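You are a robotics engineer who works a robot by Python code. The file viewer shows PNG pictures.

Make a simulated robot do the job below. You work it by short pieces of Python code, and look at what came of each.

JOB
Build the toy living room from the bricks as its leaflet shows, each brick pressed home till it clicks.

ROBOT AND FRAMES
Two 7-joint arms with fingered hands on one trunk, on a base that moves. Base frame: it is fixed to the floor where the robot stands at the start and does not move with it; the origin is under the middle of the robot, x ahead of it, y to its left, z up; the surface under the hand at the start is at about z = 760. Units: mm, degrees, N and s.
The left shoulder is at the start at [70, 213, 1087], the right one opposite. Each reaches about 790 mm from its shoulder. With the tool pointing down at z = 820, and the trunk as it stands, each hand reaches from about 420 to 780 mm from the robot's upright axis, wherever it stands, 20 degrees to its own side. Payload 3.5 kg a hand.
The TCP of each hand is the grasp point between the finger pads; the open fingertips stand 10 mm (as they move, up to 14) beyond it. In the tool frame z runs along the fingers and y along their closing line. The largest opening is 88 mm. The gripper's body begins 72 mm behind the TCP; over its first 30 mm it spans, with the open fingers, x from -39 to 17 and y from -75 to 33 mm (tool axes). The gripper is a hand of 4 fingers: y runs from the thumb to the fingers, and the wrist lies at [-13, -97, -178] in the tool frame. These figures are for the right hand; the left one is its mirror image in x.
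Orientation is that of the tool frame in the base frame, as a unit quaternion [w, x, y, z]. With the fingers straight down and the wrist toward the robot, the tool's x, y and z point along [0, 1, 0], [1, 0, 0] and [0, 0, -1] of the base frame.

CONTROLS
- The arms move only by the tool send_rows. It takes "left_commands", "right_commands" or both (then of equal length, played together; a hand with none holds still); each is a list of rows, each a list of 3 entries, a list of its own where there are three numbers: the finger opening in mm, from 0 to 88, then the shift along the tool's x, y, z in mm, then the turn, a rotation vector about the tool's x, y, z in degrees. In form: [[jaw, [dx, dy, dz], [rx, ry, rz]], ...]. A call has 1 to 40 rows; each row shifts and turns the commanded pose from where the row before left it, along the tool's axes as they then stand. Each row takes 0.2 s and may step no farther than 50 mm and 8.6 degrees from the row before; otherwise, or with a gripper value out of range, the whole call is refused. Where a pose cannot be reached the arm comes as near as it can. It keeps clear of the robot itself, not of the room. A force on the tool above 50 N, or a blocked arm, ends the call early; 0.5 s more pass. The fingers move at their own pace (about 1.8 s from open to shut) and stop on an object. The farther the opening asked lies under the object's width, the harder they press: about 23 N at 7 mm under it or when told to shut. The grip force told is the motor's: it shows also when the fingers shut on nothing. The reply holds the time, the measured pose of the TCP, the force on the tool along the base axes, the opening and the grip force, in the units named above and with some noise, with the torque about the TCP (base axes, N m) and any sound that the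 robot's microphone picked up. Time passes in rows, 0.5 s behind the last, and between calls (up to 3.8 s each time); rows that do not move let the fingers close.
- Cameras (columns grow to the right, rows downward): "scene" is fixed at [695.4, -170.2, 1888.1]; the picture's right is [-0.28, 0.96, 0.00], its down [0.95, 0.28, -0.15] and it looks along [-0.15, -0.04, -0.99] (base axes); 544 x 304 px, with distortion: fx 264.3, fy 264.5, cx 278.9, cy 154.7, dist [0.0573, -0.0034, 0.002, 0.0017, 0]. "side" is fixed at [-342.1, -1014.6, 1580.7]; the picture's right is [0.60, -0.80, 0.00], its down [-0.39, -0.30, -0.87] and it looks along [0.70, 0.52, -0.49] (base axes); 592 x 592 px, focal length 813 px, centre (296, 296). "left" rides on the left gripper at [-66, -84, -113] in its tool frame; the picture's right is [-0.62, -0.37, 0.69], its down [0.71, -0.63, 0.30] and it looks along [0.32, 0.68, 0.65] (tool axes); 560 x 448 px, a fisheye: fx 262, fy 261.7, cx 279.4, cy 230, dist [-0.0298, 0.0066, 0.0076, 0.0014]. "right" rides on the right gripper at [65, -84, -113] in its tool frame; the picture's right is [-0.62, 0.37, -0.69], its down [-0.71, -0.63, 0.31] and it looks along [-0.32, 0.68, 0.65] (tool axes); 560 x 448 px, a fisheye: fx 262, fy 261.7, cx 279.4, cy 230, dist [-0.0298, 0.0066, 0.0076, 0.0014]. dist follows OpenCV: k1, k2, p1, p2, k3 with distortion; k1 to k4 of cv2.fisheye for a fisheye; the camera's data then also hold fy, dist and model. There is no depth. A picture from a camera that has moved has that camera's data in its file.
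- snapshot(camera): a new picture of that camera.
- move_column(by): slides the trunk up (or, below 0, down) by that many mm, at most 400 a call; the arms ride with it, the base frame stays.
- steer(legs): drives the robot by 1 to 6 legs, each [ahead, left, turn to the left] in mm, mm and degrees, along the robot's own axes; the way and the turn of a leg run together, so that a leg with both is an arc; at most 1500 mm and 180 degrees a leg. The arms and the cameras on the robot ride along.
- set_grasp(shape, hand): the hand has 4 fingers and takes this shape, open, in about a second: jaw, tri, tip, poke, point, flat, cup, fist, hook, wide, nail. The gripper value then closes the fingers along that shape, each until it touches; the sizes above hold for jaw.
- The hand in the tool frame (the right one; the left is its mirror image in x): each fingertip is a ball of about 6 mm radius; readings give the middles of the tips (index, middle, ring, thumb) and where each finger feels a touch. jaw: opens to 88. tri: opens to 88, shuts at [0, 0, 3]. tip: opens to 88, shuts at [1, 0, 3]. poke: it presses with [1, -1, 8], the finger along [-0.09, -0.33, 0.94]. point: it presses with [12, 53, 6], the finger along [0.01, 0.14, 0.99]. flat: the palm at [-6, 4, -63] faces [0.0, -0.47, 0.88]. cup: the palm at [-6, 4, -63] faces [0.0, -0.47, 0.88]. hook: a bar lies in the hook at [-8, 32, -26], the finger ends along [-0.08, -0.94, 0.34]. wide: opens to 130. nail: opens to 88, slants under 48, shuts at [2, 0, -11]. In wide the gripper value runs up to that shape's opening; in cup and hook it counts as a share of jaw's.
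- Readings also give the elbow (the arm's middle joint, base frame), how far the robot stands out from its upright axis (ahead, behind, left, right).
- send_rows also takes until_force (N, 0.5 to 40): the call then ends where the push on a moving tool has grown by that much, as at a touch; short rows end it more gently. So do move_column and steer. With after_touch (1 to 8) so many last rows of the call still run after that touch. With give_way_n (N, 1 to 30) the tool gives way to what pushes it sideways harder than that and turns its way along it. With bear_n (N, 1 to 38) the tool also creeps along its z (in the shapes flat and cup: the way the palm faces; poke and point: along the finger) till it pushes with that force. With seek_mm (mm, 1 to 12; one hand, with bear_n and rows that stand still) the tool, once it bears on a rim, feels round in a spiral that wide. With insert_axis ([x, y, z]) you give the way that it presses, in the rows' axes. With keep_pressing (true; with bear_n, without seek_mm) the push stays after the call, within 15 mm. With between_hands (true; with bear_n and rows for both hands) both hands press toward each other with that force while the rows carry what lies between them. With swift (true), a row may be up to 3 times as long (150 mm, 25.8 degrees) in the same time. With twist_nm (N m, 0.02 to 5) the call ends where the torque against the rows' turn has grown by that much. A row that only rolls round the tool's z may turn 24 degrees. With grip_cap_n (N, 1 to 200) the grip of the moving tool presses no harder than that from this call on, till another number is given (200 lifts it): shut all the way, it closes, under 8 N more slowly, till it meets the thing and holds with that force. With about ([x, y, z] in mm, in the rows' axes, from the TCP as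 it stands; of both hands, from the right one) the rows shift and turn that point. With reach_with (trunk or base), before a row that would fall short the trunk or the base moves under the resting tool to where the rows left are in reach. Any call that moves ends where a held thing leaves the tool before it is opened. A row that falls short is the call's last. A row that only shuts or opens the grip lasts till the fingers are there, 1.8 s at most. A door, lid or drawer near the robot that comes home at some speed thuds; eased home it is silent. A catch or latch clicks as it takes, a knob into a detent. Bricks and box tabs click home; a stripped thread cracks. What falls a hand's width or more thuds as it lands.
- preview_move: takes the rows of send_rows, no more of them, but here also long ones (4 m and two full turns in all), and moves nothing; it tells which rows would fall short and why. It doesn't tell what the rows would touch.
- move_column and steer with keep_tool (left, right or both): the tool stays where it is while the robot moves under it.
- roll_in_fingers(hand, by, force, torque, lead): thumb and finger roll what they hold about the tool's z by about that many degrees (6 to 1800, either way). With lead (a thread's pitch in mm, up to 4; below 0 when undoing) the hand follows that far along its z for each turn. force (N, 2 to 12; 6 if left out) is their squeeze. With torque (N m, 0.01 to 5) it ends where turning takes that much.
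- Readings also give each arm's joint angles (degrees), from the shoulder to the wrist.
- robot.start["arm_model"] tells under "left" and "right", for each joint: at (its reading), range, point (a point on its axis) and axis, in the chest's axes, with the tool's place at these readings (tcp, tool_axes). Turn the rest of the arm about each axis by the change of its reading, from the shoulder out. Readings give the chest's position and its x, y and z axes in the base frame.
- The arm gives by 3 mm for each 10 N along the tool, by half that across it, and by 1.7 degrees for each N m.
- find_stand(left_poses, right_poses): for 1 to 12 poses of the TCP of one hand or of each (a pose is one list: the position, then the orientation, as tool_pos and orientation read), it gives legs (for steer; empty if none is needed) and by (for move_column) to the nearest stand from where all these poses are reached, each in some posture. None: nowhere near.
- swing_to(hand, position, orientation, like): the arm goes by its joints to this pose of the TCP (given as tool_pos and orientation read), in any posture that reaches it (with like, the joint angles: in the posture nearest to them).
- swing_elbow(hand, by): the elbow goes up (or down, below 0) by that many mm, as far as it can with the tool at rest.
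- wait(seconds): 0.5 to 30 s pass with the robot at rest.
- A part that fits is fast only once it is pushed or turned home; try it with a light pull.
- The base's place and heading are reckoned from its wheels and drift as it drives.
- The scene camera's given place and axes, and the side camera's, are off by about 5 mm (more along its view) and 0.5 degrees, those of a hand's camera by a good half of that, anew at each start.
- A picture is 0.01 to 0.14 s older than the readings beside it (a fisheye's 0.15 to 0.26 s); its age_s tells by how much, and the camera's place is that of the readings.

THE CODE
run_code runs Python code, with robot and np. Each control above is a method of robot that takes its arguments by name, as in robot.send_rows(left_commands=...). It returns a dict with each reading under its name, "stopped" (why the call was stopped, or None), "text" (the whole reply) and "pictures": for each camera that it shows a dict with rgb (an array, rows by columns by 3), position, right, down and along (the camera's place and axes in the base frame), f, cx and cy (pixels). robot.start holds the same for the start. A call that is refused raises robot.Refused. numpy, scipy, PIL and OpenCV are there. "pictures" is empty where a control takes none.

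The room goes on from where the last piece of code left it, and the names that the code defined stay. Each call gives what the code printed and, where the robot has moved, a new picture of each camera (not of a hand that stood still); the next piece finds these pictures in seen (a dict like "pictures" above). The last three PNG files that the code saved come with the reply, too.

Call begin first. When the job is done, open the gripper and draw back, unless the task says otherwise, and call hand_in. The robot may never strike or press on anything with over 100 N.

Request:
begin()

```text
The code runs in /workdir/runs/start0.
time_s: 0.0
left_tool_pos: [524.4, 106.0, 1041.5]
left_orientation: [-0.001, 0.707, 0.707, -0.001]
left_contact_force: [0.4, 0.2, -0.2]
left_moment: [-0.02, 0.0, 0.01]
left_grip_width: 87.5
left_grasp_force: 0.0
left_shape: jaw
left_fingertips: [[-4.9, 48.9, 1.6], [9.0, 49.2, 3.0], [22.8, 50.5, 0.1], [0.7, -51.1, 0.7]]
left_joint angles: [161.8, 3.2, 24.8, 108.5, 23.1, -17.9, 4.8]
left_elbow: [187.4, 219.4, 1357.0]
right_tool_pos: [431.3, -363.4, 1024.4]
right_orientation: [0.0, 0.707, 0.707, 0.0]
right_contact_force: [-0.6, -0.1, 1.0]
right_moment: [0.04, -0.01, 0.0]
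right_grip_width: 87.5
right_grasp_force: 0.0
right_shape: jaw
right_fingertips: [[4.9, 48.9, 2.4], [-9.6, 49.3, 2.5], [-22.8, 49.7, -0.1], [-0.1, -49.3, 1.4]]
right_joint angles: [169.9, 1.1, -41.1, 123.2, -29.4, -15.2, -22.9]
right_elbow: [142.9, -236.5, 1373.9]
trunk travel left (down, up): [-650.0, 190.0]
robot x, y, heading: [-2.5, -0.8, -0.1]
stands out: [587.0, 265.0, 278.0, 423.0]
chest position: [2.7, -0.8, 1086.7]
chest axes: [[1.0, 0.0, -0.0024], [0.0, 1.0, 0.0007], [0.0024, -0.0007, 1.0]]
at 0 s; pictures: scene, right, left, side
```

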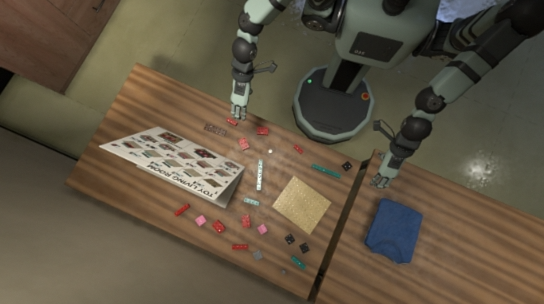

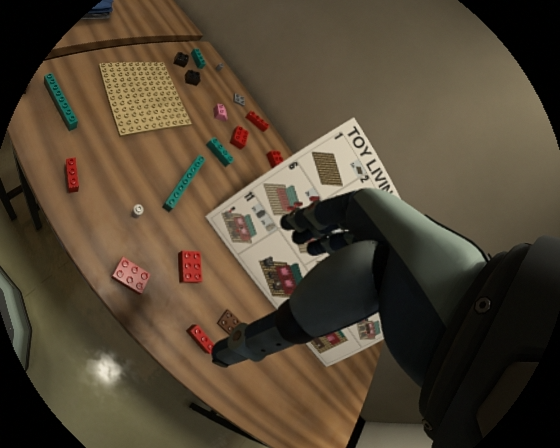

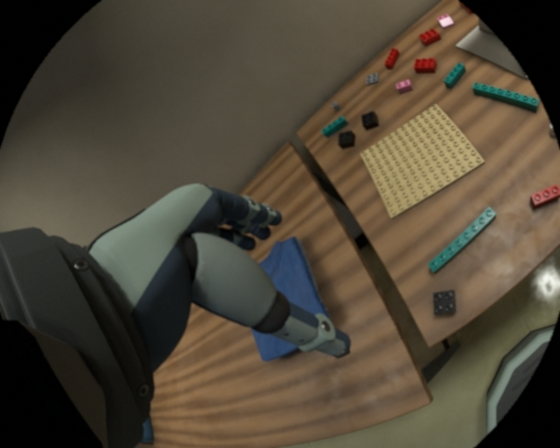

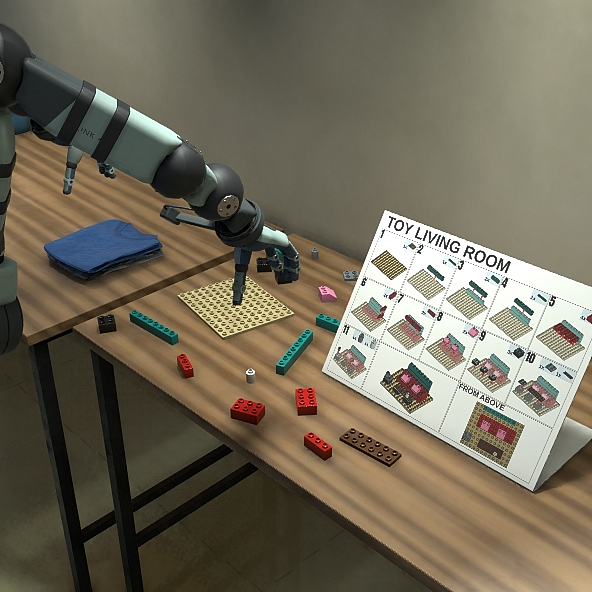

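```python
from PIL import Image
import cv2, os, json
print(robot.start.keys())
for k,v in robot.start.items():
    if k not in ('pictures','text'): print(k, v)
P=robot.start['pictures']
for c in P:
    print(c,{k:(v if k!='rgb' else v.shape) for k,v in P[c].items()})
def crop(img,box,s,name):
    im=Image.fromarray(img).crop(box)
    im=im.resize((int(im.width*s),int(im.height*s)),Image.LANCZOS); im.save(name)
crop(P['side']['rgb'],(310,195,592,500),4,'a.png')
crop(P['scene']['rgb'],(60,60,440,304),3.5,'b.png')
```

```text
dict_keys(['stopped', 'text', 'time_s', 'left_tool_pos', 'left_orientation', 'left_contact_force', 'left_moment', 'left_grip_width', 'left_grasp_force', 'left_shape', 'left_fingertips', 'left_joint angles', 'left_elbow', 'right_tool_pos', 'right_orientation', 'right_contact_force', 'right_moment', 'right_grip_width', 'right_grasp_force', 'right_shape', 'right_fingertips', 'right_joint angles', 'right_elbow', 'trunk travel left (down, up)', 'robot x, y, heading', 'stands out', 'chest position', 'chest axes', 'pictures', 'arm_model'])
stopped None
time_s 0.0
left_tool_pos [524.4, 106.0, 1041.5]
left_orientation [-0.001, 0.707, 0.707, -0.001]
left_contact_force [0.4, 0.2, -0.2]
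left_moment [-0.02, 0.0, 0.01]
left_grip_width 87.5
left_grasp_force 0.0
left_shape jaw
left_fingertips [[-4.9, 48.9, 1.6], [9.0, 49.2, 3.0], [22.8, 50.5, 0.1], [0.7, -51.1, 0.7]]
left_joint angles [161.8, 3.2, 24.8, 108.5, 23.1, -17.9, 4.8]
left_elbow [187.4, 219.4, 1357.0]
right_tool_pos [431.3, -363.4, 1024.4]
right_orientation [0.0, 0.707, 0.707, 0.0]
right_contact_force [-0.6, -0.1, 1.0]
right_moment [0.04, -0.01, 0.0]
right_grip_width 87.5
right_grasp_force 0.0
right_shape jaw
right_fingertips [[4.9, 48.9, 2.4], [-9.6, 49.3, 2.5], [-22.8, 49.7, -0.1], [-0.1, -49.3, 1.4]]
right_joint angles [169.9, 1.1, -41.1, 123.2, -29.4, -15.2, -22.9]
right_elbow [142.9, -236.5, 1373.9]
trunk travel left (down, up) [-650.0, 190.0]
robot x, y, heading [-2.5, -0.8, -0.1]
stands out [587.0, 265.0, 278.0, 423.0]
chest position [2.7, -0.8, 1086.7]
chest axes [[1.0, 0.0, -0.0024], [0.0, 1.0, 0.0007], [0.0024, -0.0007, 1.0]]
arm_model {'left': {'at': [161.85, 3.17, 24.83, 108.46, 23.12, -17.95, 4.84], 'range': [[-66.0, 170.0], [-23.0, 147.0], [-147.0, 147.0], [2.0, 144.0], [-84.0, 84.0], [-115.0, 115.0], [-172.0, 172.0]], 'point': [[67.4, 146.1, 0.2], [67.4, 213.6, 0.2], [94.7, 218.6, 84.2], [183.7, 218.0, 272.9], [361.4, 123.6, 175.6], [420.7, 121.7, 134.3], [453.9, 121.7, 90.5]], 'axis': [[0.0, -1.0, 0.0007], [-0.951, 0.0002, 0.3093], [-0.3088, -0.0559, -0.9495], [0.3838, 0.9061, -0.1782], [0.5685, -0.0798, 0.8188], [-0.0673, -0.9965, -0.0504], [-0.6048, 0.0005, 0.7964]], 'slides': [False, False, False, False, False, False, False], 'tcp': [518.2, 109.0, -43.2], 'tool_axes': [[0.0001, 1.0, -0.0006], [1.0, -0.0001, 0.0038], [0.0038, -0.0006, -1.0]]}, 'right': {'at': [169.87, 1.07, -41.14, 123.18, -29.36, -15.16, -22.9], 'range': [[-66.0, 170.0], [-23.0, 147.0], [-147.0, 147.0], [2.0, 144.0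], [-84.0, 84.0], [-115.0, 115.0], [-172.0, 172.0]], 'point': [[67.4, -144.7, 0.4], [67.4, -212.2, 0.5], [82.8, -213.7, 87.6], [140.0, -236.5, 286.9], [272.0, -367.2, 162.7], [328.1, -374.6, 117.7], [361.4, -374.6, 73.8]], 'axis': [[0.0, -1.0, 0.0007], [0.9848, -0.0001, -0.1736], [0.1735, -0.0179, 0.9847], [0.6504, 0.7529, -0.1009], [-0.5499, 0.375, -0.7463], [-0.31, -0.9213, -0.2346], [0.6047, -0.0007, -0.7964]], 'slides': [False, False, False, False, False, False, False], 'tcp': [425.6, -362.1, -59.8], 'tool_axes': [[0.0001, 1.0, -0.0008], [1.0, -0.0001, 0.0036], [0.0036, -0.0008, -1.0]]}}
scene {'position': array([ 695.4, -170.2, 1888.1]), 'right': array([-0.284 ,  0.9588,  0.    ]), 'down': array([ 0.9473,  0.2806, -0.1546]), 'along': array([-0.1483, -0.0439, -0.988 ]), 'f': 264.3, 'cx': 278.9, 'cy': 154.7, 'fy': 264.5, 'dist': array([ 0.0573, -0.0034,  0.002 ,  0.0017,  0.    ]), 'model': 'radial', 'age_s': 0.042, 'rgb': (304, 544, 3)}
right {'position': array([ 346.8, -299.8, 1136.7]), 'right': array([ 0.3713, -0.6197,  0.6915]), 'down': array([-0.6285, -0.7159, -0.3041]), 'along': array([ 0.6834, -0.3216, -0.6553]), 'f': 262.0, 'cx': 279.4, 'cy': 230.0, 'fy': 261.7, 'dist': array([-0.0298,  0.0066,  0.0076,  0.0014]), 'model': 'fisheye', 'age_s': 0.176, 'rgb': (448, 560, 3)}
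left {'position': array([ 437.7,   42.5, 1153.3]), 'right': array([-0.368 , -0.6194, -0.6935]), 'down': array([-0.6311,  0.7141, -0.3029]), 'along': array([ 0.6829,  0.3262, -0.6537]), 'f': 262.0, 'cx': 279.4, 'cy': 230.0, 'fy': 261.7, 'dist': array([-0.0298,  0.0066,  0.0076,  0.0014]), 'model': 'fisheye', 'age_s': 0.201, 'rgb': (448, 560, 3)}
side {'position': array([ -342.1, -1014.6,  1580.7]), 'right': array([ 0.6012, -0.7991,  0.    ]), 'down': array([-0.394 , -0.2964, -0.87  ]), 'along': array([ 0.6953,  0.523 , -0.493 ]), 'f': 813.3, 'cx': 296.0, 'cy': 296.0, 'age_s': 0.052, 'rgb': (592, 592, 3)}
at 0 s; pictures: a.png, b.png
```

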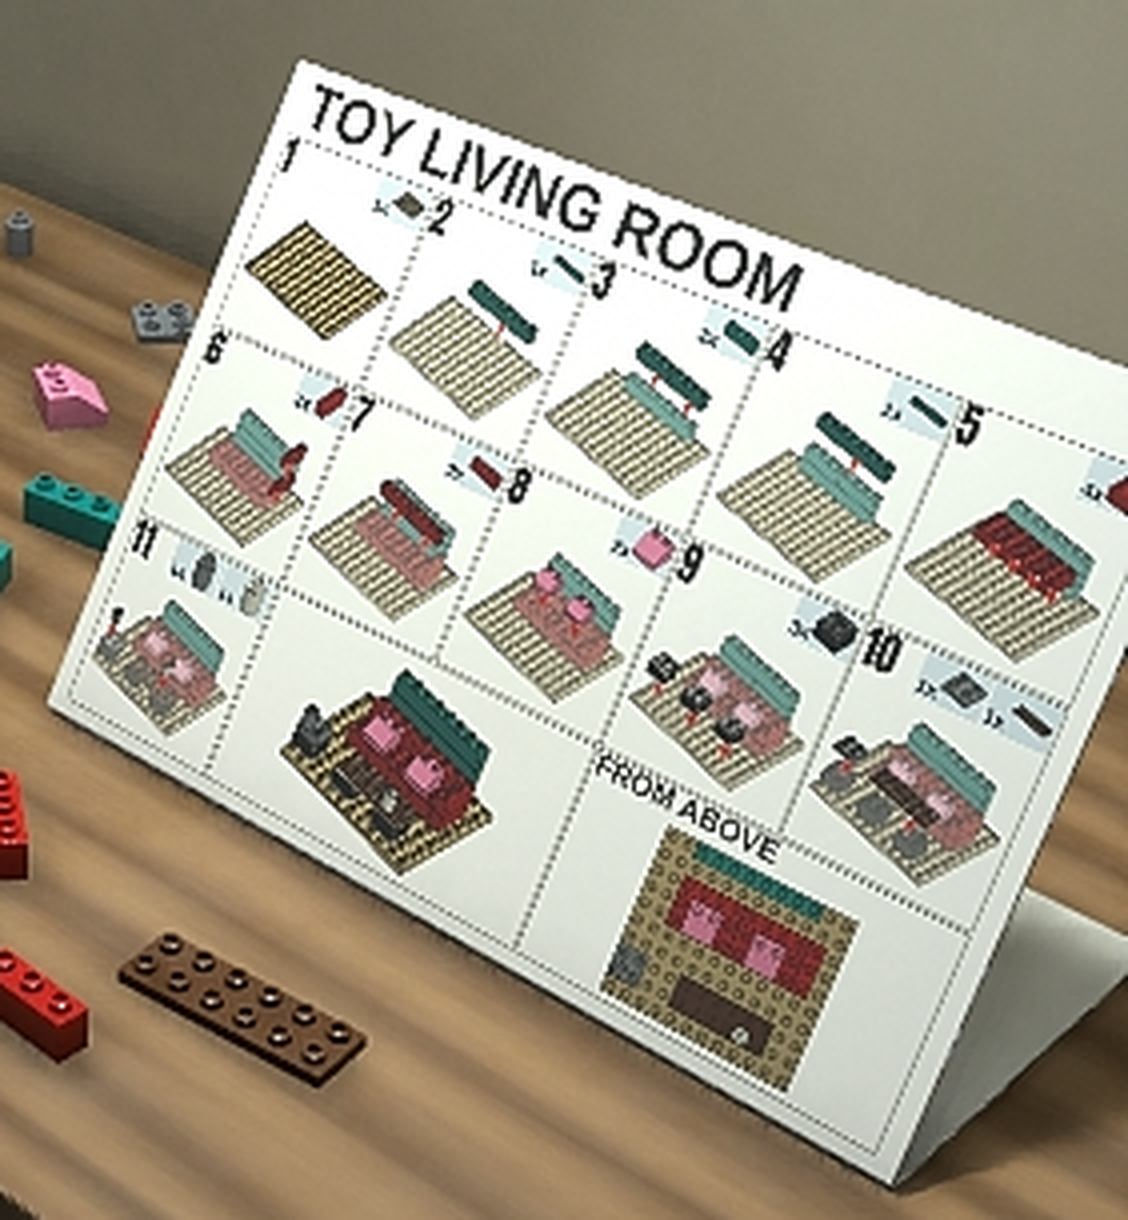

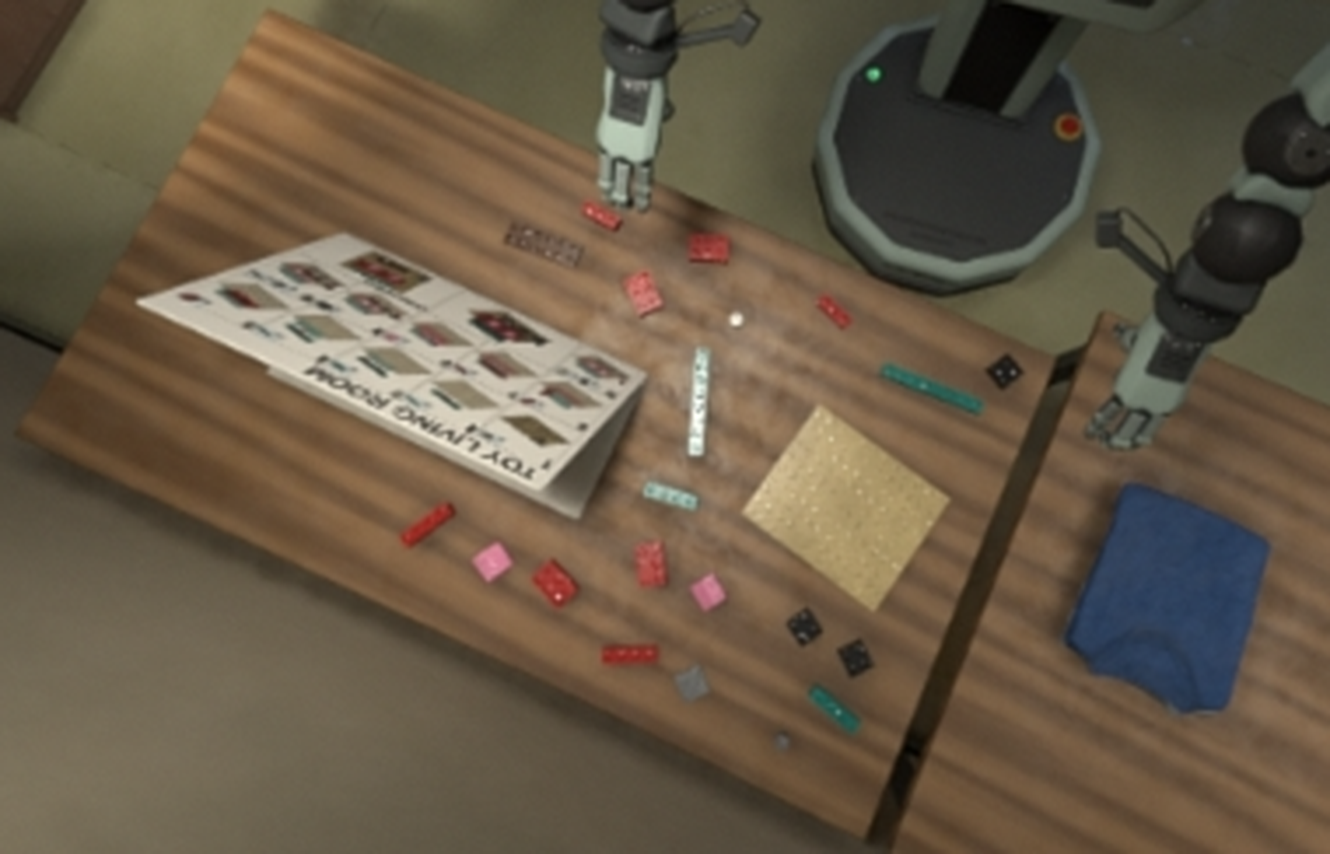

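```python
from scipy.spatial.transform import Rotation as Rot
import time
def camR(c): return np.stack([c['right'],c['down'],c['along']],1)
def proj(c,X):
    X=np.atleast_2d(np.asarray(X,float)); Y=(X-c['position'])@camR(c)
    fx=c['f']; fy=c.get('fy',fx); m=c.get('model')
    if m=='fisheye':
        r=np.hypot(Y[:,0],Y[:,1]); th=np.arctan2(r,Y[:,2]); k=c['dist']
        td=th*(1+k[0]*th**2+k[1]*th**4+k[2]*th**6+k[3]*th**8)
        s=td/np.maximum(r,1e-9); x=Y[:,0]*s;y=Y[:,1]*s
    else:
        x=Y[:,0]/Y[:,2];y=Y[:,1]/Y[:,2]
        if m=='radial':
            k1,k2,p1,p2,k3=c['dist']; r2=x*x+y*y; g=1+k1*r2+k2*r2**2+k3*r2**3
            x,y=x*g+2*p1*x*y+p2*(r2+2*x*x), y*g+p1*(r2+2*y*y)+2*p2*x*y
    return np.stack([fx*x+c['cx'],fy*y+c['cy']],1)
def ray(c,uv):
    uv=np.atleast_2d(np.asarray(uv,float)); fx=c['f']; fy=c.get('fy',fx); m=c.get('model')
    x=(uv[:,0]-c['cx'])/fx;y=(uv[:,1]-c['cy'])/fy
    if m=='fisheye':
        td=np.hypot(x,y); th=td.copy(); k=c['dist']
        for _ in range(20):
            th=td/(1+k[0]*th**2+k[1]*th**4+k[2]*th**6+k[3]*th**8)
        s=np.sin(th)/np.maximum(td,1e-9); D=np.stack([x*s,y*s,np.cos(th)],1)
    else:
        if m=='radial':
            K=np.array([[fx,0,c['cx']],[0,fy,c['cy']],[0,0,1]])
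            p=cv2.undistortPoints(uv.reshape(-1,1,2),K,np.array(c['dist'])).reshape(-1,2); x,y=p[:,0],p[:,1]
        D=np.stack([x,y,np.ones_like(x)],1); D/=np.linalg.norm(D,axis=1)[:,None]
    return D@camR(c).T
def onz(c,uv,z):
    D=ray(c,uv); t=(z-c['position'][2])/D[:,2]; return c['position']+D*t[:,None]
def tri(obs):
    A=np.zeros((3,3));b=np.zeros(3)
    for c,uv in obs:
        d=ray(c,uv)[0]; M=np.eye(3)-np.outer(d,d); A+=M;b+=M@c['position']
    X=np.linalg.solve(A,b); return X,[np.round(proj(c,X)[0]-uv,1) for c,uv in obs]
def planeview(c,o,ex,ey,w,h,s,img=None,interp=cv2.INTER_CUBIC):
    # picture of plane: o top-left, ex right, ey down, w,h mm, s px/mm
    u,v=np.meshgrid((np.arange(int(w*s))+.5)/s,(np.arange(int(h*s))+.5)/s)
    X=np.asarray(o,float)+u.reshape(-1,1)*np.asarray(ex,float)+v.reshape(-1,1)*np.asarray(ey,float)
    uv=proj(c,X).astype(np.float32)
    return cv2.remap(c['rgb'] if img is None else img,uv[:,0].reshape(u.shape),uv[:,1].reshape(u.shape),interp)
def topview(c,x0,x1,y0,y1,z,s,grid=50):
    # up = +x, left = +y
    im=np.ascontiguousarray(planeview(c,[x1,y1,z],[0,-1,0],[-1,0,0],y1-y0,x1-x0,s))
    if grid:
        for x in np.arange(np.ceil(x0/grid)*grid,x1,grid):
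            r=int((x1-x)*s); cv2.line(im,(0,r),(10,r),(255,255,0),1); cv2.putText(im,'%d'%x,(10,r+4),0,0.45,(255,255,0),1)
        for y in np.arange(np.ceil(y0/grid)*grid,y1,grid):
            q=int((y1-y)*s); cv2.line(im,(q,0),(q,10),(255,255,0),1); cv2.putText(im,'%d'%y,(q-15,24),0,0.45,(255,255,0),1)
        for x in np.arange(np.ceil(x0/grid)*grid,x1,grid):
            for y in np.arange(np.ceil(y0/grid)*grid,y1,grid):
                cv2.circle(im,(int((y1-y)*s),int((x1-x)*s)),1,(255,255,0),-1)
    return im
def save(im,n): Image.fromarray(np.ascontiguousarray(im)).save(n)
np.set_printoptions(precision=2,suppress=True,linewidth=150)
save(topview(P['scene'],250,1050,-950,250,765,1.2),'a.png')
# leaflet corners
sc=lambda x,y:(60+x/3.5-.5,60+y/3.5-.5); sd=lambda x,y:(310+x/4-.5,195+y/4-.5)
print('TL',tri([(P['scene'],sc(549,490)),(P['side'],sd(300,58)),(P['right'],(353,118))]))
print('BL',tri([(P['scene'],sc(647,371)),(P['side'],sd(48,708)),(P['right'],(205,216))]))
print('BR',tri([(P['scene'],sc(343,233)),(P['side'],sd(893,1188)),(P['right'],(328,365))]))
for a,b,c_ in [(sc(822,404),(224,337),(119,135)),(sc(744,513),(294,313),(191,123)),(sc(949,498),(178,294),(99,63))]:
    print(tri([(P['scene'],a),(P['side'],b),(P['right'],c_)]))
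```

```text
TL (array([ 764.58, -364.75, 1025.31]), [array([-1.8,  0.3]), array([-2.6,  1.5]), array([ 0.1, -1.3])])
BL (array([ 614.94, -346.87,  768.14]), [array([0.1, 0.3]), array([-1.5,  0.3]), array([1.5, 0.9])])
BR (array([ 556.42, -760.17,  768.93]), [array([-0.5, -0.1]), array([-0.2, -1.1]), array([-1. ,  0.3])])
(array([ 593.5 , -135.26,  767.79]), [array([-0.7,  0.2]), array([-3.5,  1. ]), array([ 2.1, -0.7])])
(array([ 743.87, -187.55,  767.49]), [array([-0.5,  0.3]), array([-2.1,  0.7]), array([ 1., -0.])])
(array([656.33,  40.06, 771.75]), [array([-0.3,  0. ]), array([-1.9,  0.9]), array([ 1.7, -0.7])])
at 0 s; pictures: a.png
```

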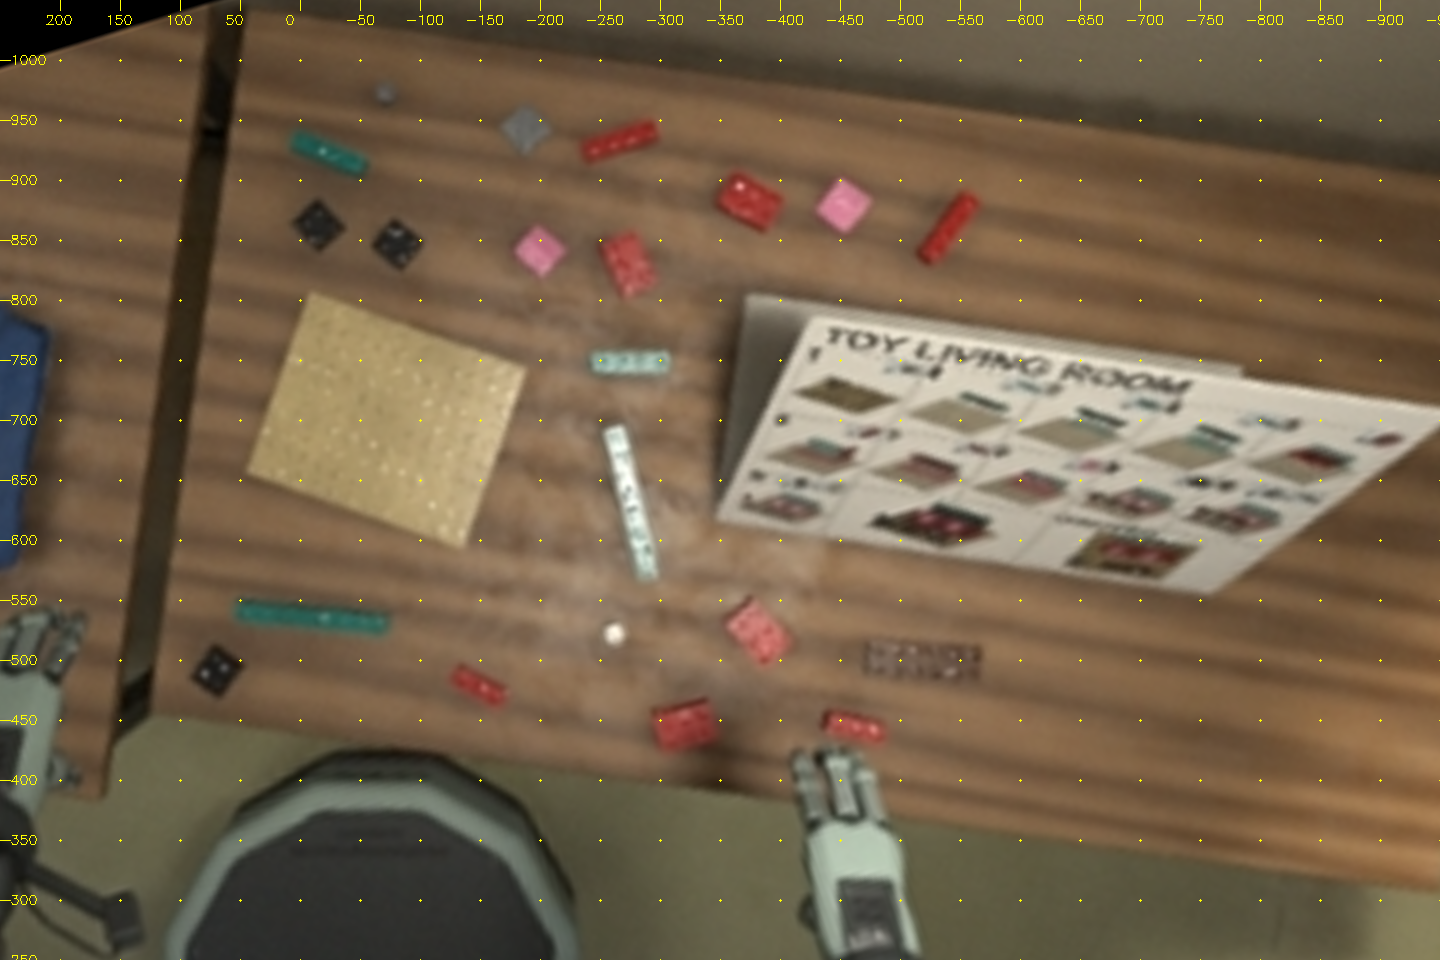

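```python
S={'r':robot.start}
def q2R(q): return Rot.from_quat([q[1],q[2],q[3],q[0]]).as_matrix()
def R2q(R): q=Rot.from_matrix(R).as_quat(); return [float(q[3]),float(q[0]),float(q[1]),float(q[2])]
def upd(r):
    S['r']=r
    if r.get('stopped'): print('STOPPED:',r['stopped'])
    for k in r:
        if 'sound' in k or 'hear' in k or 'micro' in k: print('SOUND',k,r[k])
    return r
def pose(h): r=S['r']; return np.array(r[h+'_tool_pos'],float),q2R(r[h+'_orientation'])
JAW={'left':88,'right':88}
def Rdown(yaw=0):
    return Rot.from_euler('z',yaw,degrees=True).as_matrix()@np.array([[0,1,0],[1,0,0],[0,0,-1.]])
def mkrows(p0,R0,p1,R1,jaw,step=30,astep=6,nmin=1):
    rv=Rot.from_matrix(R0.T@R1).as_rotvec(); d=np.asarray(p1,float)-p0
    n=max(nmin,int(np.ceil(np.linalg.norm(d)/step)),int(np.ceil(np.degrees(np.linalg.norm(rv))/astep)))
    rows=[];R=R0.copy(); dR=Rot.from_rotvec(rv/n).as_matrix()
    for i in range(n):
        rows.append([float(jaw),(R.T@d/n).tolist(),np.degrees(rv/n).tolist()]); R=R@dR
    return rows
def send(h,rows,**kw): return upd(robot.send_rows(**{h+'_commands':rows},**kw))
def move(h,p=None,R=None,jaw=None,step=30,astep=6,hold=0,**kw):
    p0,R0=pose(h)
    if p is None:p=p0
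    if R is None:R=R0
    if jaw is not None: JAW[h]=jaw
    rows=mkrows(p0,R0,p,R,JAW[h],step,astep)+[[JAW[h],[0,0,0],[0,0,0]]]*hold
    for i in range(0,len(rows),40):
        r=send(h,rows[i:i+40],**kw)
        if r['stopped']: break
    p2,R2=pose(h); e=np.degrees(Rot.from_matrix(R2@R.T).as_rotvec())
    if np.linalg.norm(p2-p)>3 or np.linalg.norm(e)>1.5: print('  off',p2-p,e)
    return r
def prev(h,p,R):
    p0,R0=pose(h); r=robot.preview_move(**{h+'_commands':mkrows(p0,R0,p,R,JAW[h],45,8)}); print(r['text']); return r
def snap(c):
    r=robot.snapshot(camera=c); return r['pictures'][c]
CAM={}
for h in('left','right'):
    p,R=pose(h); c=P[h]; CAM[h]=(R.T@(c['position']-p),R.T@camR(c)); print(CAM[h])
BL=np.array([614.9,-346.9,768.]);BR=np.array([556.4,-760.2,768.]);TL=np.array([764.6,-364.8,1025.3])
lx=(BR-BL);LW=np.linalg.norm(lx);lx/=LW; ly=BL-TL; ly-=lx*(ly@lx); LH=np.linalg.norm(ly); ly/=LH; ln=np.cross(ly,lx)
print(LW,LH,lx,ly,ln)
Rv=Rot.from_euler('y',-12,degrees=True).as_matrix()@Rdown(0)
Rv=Rot.from_euler('z',-8,degrees=True).as_matrix()@Rv
print(Rv@CAM['right'][1])
tgt=TL+lx*210+ly*170
cp=tgt+ln*250; p=cp-Rv@CAM['right'][0]; print(cp,p,(p-TL)@ln)
prev('right',p,Rv)
r=move('right',jaw=0,hold=6); print(r['text'])
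```

```text
(array([ -63.5 ,  -87.02, -111.55]), array([[-0.62,  0.71,  0.33],
       [-0.37, -0.63,  0.68],
       [ 0.69,  0.3 ,  0.65]]))
(array([  63.6,  -84.5, -112.3]), array([[-0.62, -0.72, -0.32],
       [ 0.37, -0.63,  0.68],
       [-0.69,  0.3 ,  0.66]]))
417.41962100505054 298.19990674161716 [-0.14 -0.99  0.  ] [-0.5   0.07 -0.86] [-0.85  0.12  0.51]
[[ 0.13 -0.65  0.75]
 [-0.64 -0.63 -0.43]
 [ 0.75 -0.43 -0.5 ]]
[ 436.51 -530.45 1004.98] [ 532.62 -608.19  912.71] 111.83942917206785
every row is in reach
right fingertips at the last pose, as now bent (base frame): [[579.0, -609.0, 921.0], [579.0, -623.0, 921.0], [576.0, -637.0, 924.0], [483.0, -601.0, 902.0]]
time_s: 5.3
left_tool_pos: [524.3, 105.9, 1041.9]
left_orientation: [-0.002, 0.707, 0.707, 0.0]
left_contact_force: [-0.1, 0.0, -0.2]
left_mean force: [-0.09, 0.0, -0.08]
left_moment: [-0.02, -0.02, 0.0]
left_grip_width: 87.5
left_grasp_force: 0.1
left_shape: jaw
left_fingertips: [[-4.9, 48.9, 1.6], [9.0, 49.2, 3.0], [22.8, 50.5, 0.1], [0.7, -51.1, 0.7]]
left_joint angles: [161.9, 3.1, 24.8, 108.4, 23.1, -18.1, 4.8]
left_elbow: [187.4, 219.4, 1357.0]
right_tool_pos: [429.1, -362.2, 1024.4]
right_orientation: [0.0, 0.707, 0.707, 0.001]
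right_contact_force: [-0.3, 0.1, 0.6]
right_mean force: [-0.13, -0.01, -0.07]
right_moment: [-0.02, -0.03, -0.04]
right_grip_width: 0.0
right_grasp_force: 22.9
right_shape: jaw
right_fingertips: [[4.4, -0.7, 2.2], [-11.5, 0.6, 2.1], [-22.8, 2.6, 0.4], [-2.0, 2.9, 0.8]]
right_joint angles: [170.0, 0.9, -41.1, 123.3, -29.4, -15.3, -22.8]
right_elbow: [142.9, -236.5, 1373.9]
right joints allow a turn about the tool's z of: [40.0, -100.0]
trunk travel left (down, up): [-650.0, 190.0]
robot x, y, heading: [-2.5, -0.8, -0.1]
stands out: [587.0, 265.0, 278.0, 422.0]
chest position: [2.7, -0.9, 1086.7]
chest axes: [[1.0, 0.0, -0.0024], [0.0, 1.0, 0.0007], [0.0024, -0.0007, 1.0]]
at 5 s; pictures: scene, right, side
```

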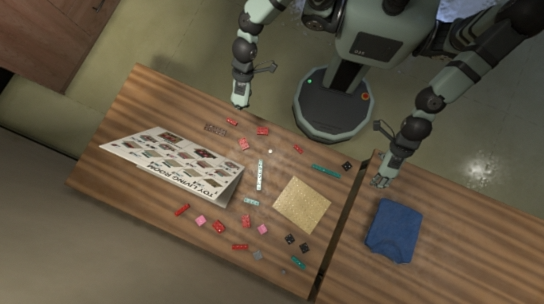

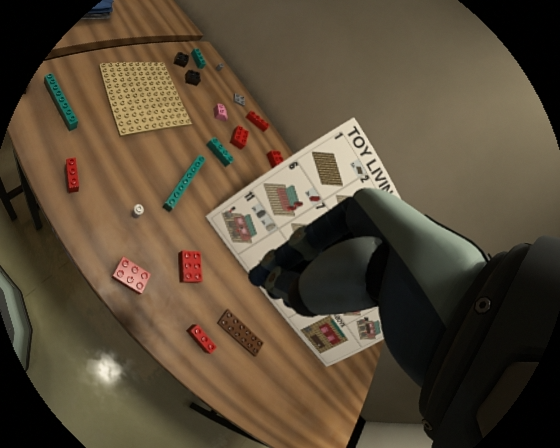

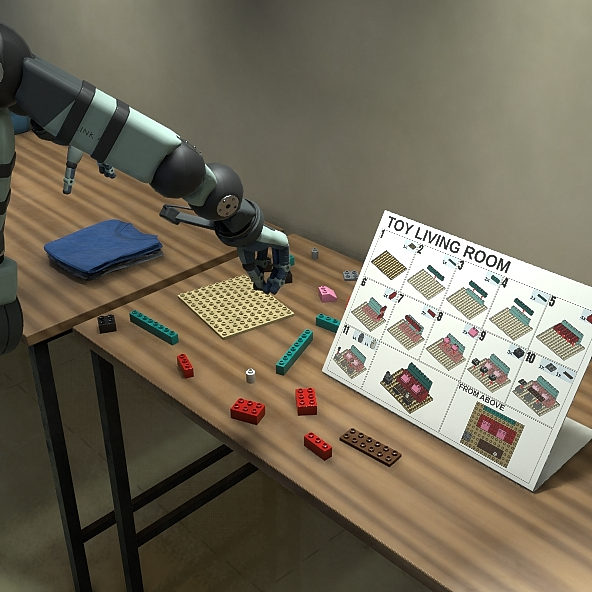

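```python
Rv=Rot.from_euler('z',-20,degrees=True).as_matrix()@Rot.from_euler('y',-12,degrees=True).as_matrix()@Rdown(0)
def leafpose(u,v,d,R):
    cp=TL+lx*u+ly*v+ln*d; p=cp-R@CAM['right'][0]
    pts=np.array([[x,y,z] for x in(-39,20) for y,z in((10,10),(40,-20),(55,-50),(35,-80),(-57,-100))])@R.T+p
    print('clear leaflet',((pts-TL)@ln).min(),'z',pts[:,2].min()); return p
p=leafpose(130,110,190,Rv); print(p)
prev('right',p,Rv)
move('right',p+[-30,0,60],Rv,jaw=8)
move('right',p,Rv,hold=2)
L=[snap('right')]
save(planeview(L[-1],TL-lx*10-ly*10,lx,ly,440,320,3),'a.png')
```

```text
clear leaflet 46.23257298688708 z 926.4467221030962
[ 606.86 -558.77  934.15]
every row is in reach
right fingertips at the last pose, as now bent (base frame): [[608.0, -555.0, 933.0], [604.0, -570.0, 933.0], [602.0, -582.0, 935.0], [609.0, -562.0, 935.0]]
at 11 s; pictures: scene, right, side, a.png
```

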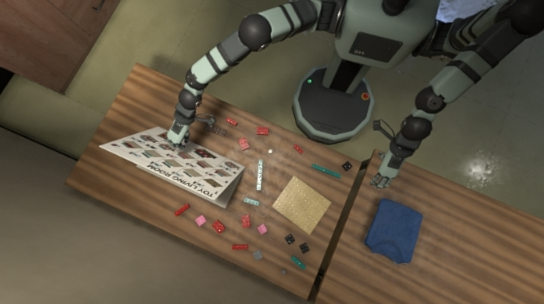

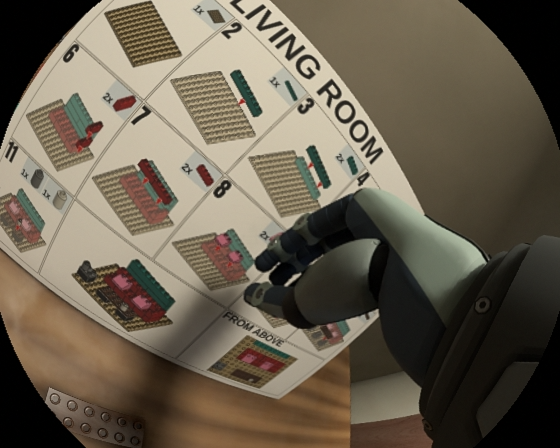

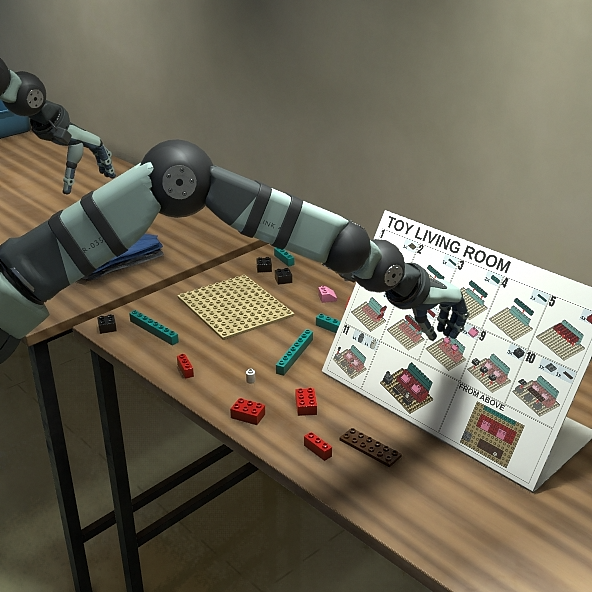

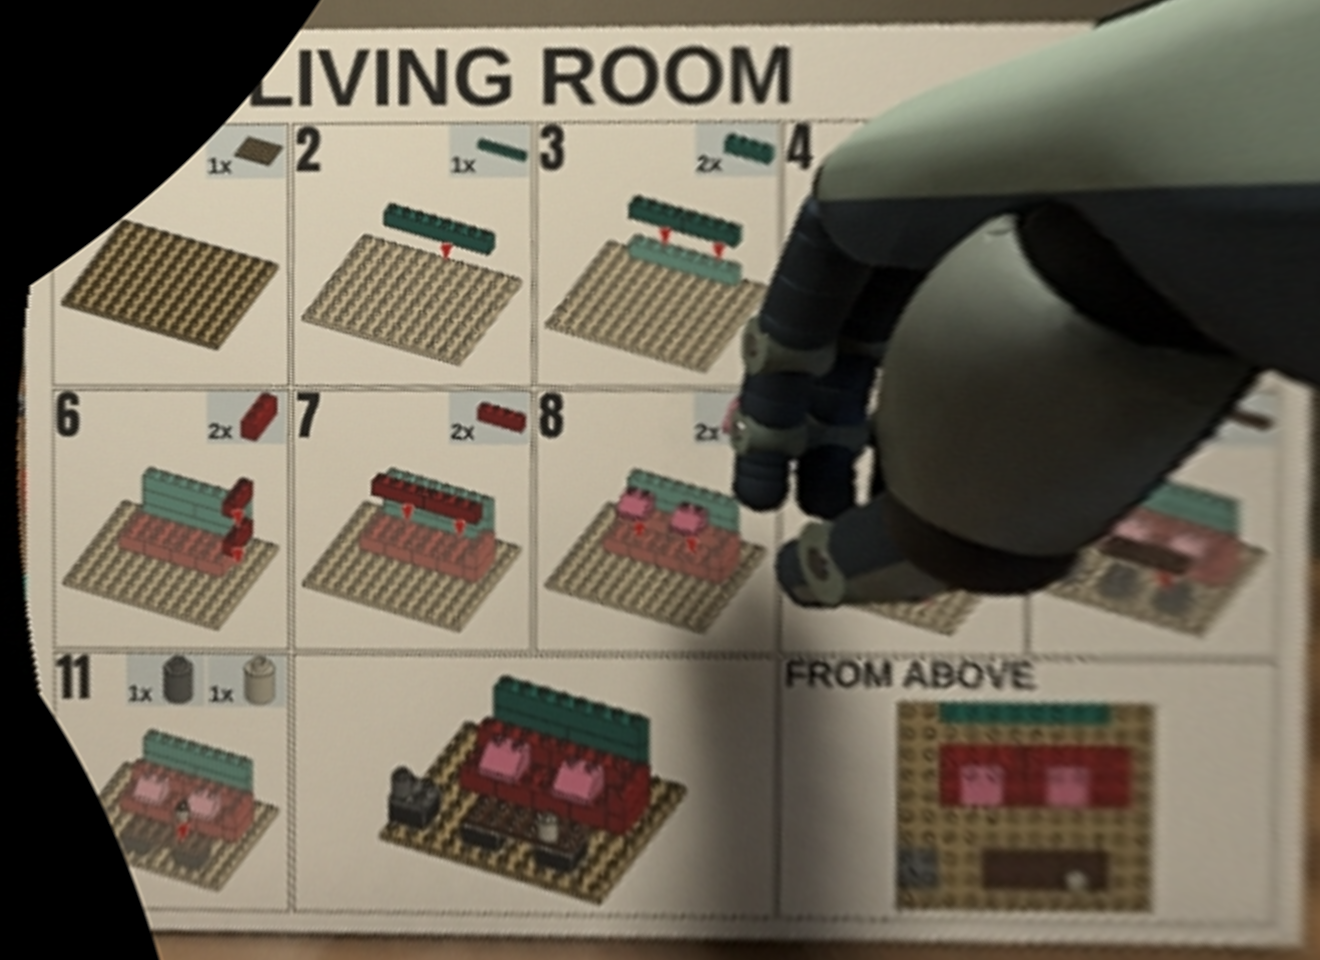

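```python
Rv=Rot.from_euler('z',-32,degrees=True).as_matrix()@Rot.from_euler('y',-12,degrees=True).as_matrix()@Rdown(0)
for u,v in [(230,110),(340,110),(340,200),(240,200),(140,200),(50,190)]:
    p=leafpose(u,v,168,Rv); print(p); r=prev('right',p,Rv)
```

```text
clear leaflet 39.548838469496246 z 915.3263752983937
[ 589.98 -674.53  923.03]
every row is in reach
right fingertips at the last pose, as now bent (base frame): [[601.0, -676.0, 922.0], [594.0, -688.0, 922.0], [586.0, -700.0, 925.0], [581.0, -670.0, 917.0]]
clear leaflet 39.548838469496346 z 915.3263752983937
[ 574.56 -783.45  923.03]
right hand would fall short: row 5, 6 (row 5: the arm is stretched; short by 40.0 mm and 2.0 degrees; no clear posture reaches the last pose from here; it does with the base 71.0 mm ahead and -71.0 to the left; with reach_with the robot looks for a place from which the rows are in reach)
right fingertips at the last pose, as now bent (base frame): [[586.0, -785.0, 922.0], [578.0, -797.0, 922.0], [570.0, -808.0, 925.0], [566.0, -778.0, 918.0]]
clear leaflet 39.54883846949628 z 837.6704153987652
[ 529.52 -777.07  845.37]
right hand would fall short: row 5, 6 (row 5: the arm is stretched; short by 6.0 mm and 0.0 degrees; no clear posture reaches the last pose from here; it does with the base 0.0 mm ahead and -100.0 to the left; with reach_with the robot looks for a place from which the rows are in reach)
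right fingertips at the last pose, as now bent (base frame): [[541.0, -779.0, 844.0], [533.0, -791.0, 844.0], [525.0, -802.0, 847.0], [521.0, -772.0, 840.0]]
clear leaflet 39.54883846949624 z 837.6704153987652
[ 543.53 -678.06  845.37]
every row is in reach
right fingertips at the last pose, as now bent (base frame): [[555.0, -680.0, 844.0], [548.0, -691.0, 844.0], [540.0, -703.0, 847.0], [535.0, -673.0, 840.0]]
clear leaflet 39.54883846949628 z 837.6704153987652
[ 557.55 -579.04  845.37]
every row is in reach
right fingertips at the last pose, as now bent (base frame): [[569.0, -581.0, 844.0], [562.0, -593.0, 844.0], [554.0, -604.0, 847.0], [549.0, -574.0, 840.0]]
clear leaflet 39.54883846949611 z 846.2988553876128
[ 575.17 -490.64  854.  ]
every row is in reach
right fingertips at the last pose, as now bent (base frame): [[587.0, -492.0, 853.0], [579.0, -504.0, 853.0], [571.0, -516.0, 856.0], [567.0, -486.0, 848.0]]
at 11 s; pictures: scene, side
```

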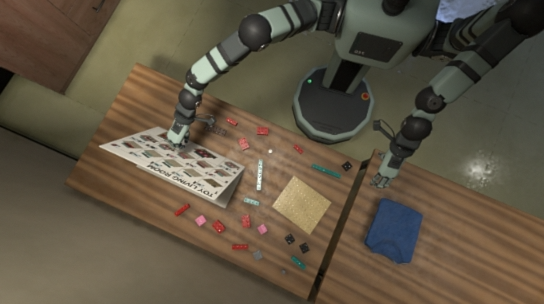

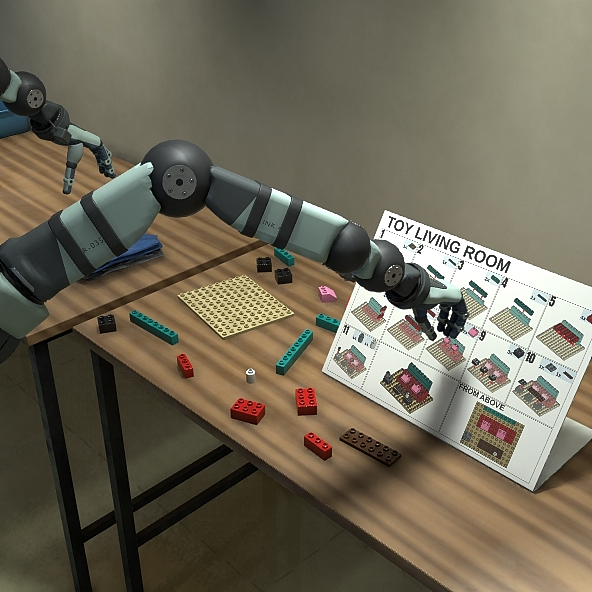

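```python
for u,v in [(230,110),(298,110),(325,200),(240,200),(140,200),(50,190)]:
    p=leafpose(u,v,168,Rv); move('right',p,Rv,hold=2); L.append(snap('right'))
def lv(c,u0,v0,w,h,s): return planeview(c,TL+lx*u0+ly*v0,lx,ly,w,h,s)
save(lv(L[2],235,25,190,190,6),'a.png')
save(lv(L[3],235,115,190,190,6),'b.png')
save(np.vstack([lv(L[5],5,205,240,100,6),lv(L[6],5,115,240,100,6)]),'c.png')
```

```text
clear leaflet 39.548838469496246 z 915.3263752983937
clear leaflet 39.54883846949626 z 915.3263752983937
  off [ 1.75 26.96  1.17] [-0.36  0.29  0.03]
clear leaflet 39.548838469496225 z 837.6704153987652
  off [21.48 24.22 30.53] [-0.1  -0.22  0.13]
clear leaflet 39.54883846949624 z 837.6704153987652
clear leaflet 39.54883846949628 z 837.6704153987652
clear leaflet 39.54883846949611 z 846.2988553876128
  off [-2.67  0.74 -1.3 ] [-0.12 -0.39 -0.12]
at 20 s; pictures: scene, right, side, a.png, b.png, c.png
```

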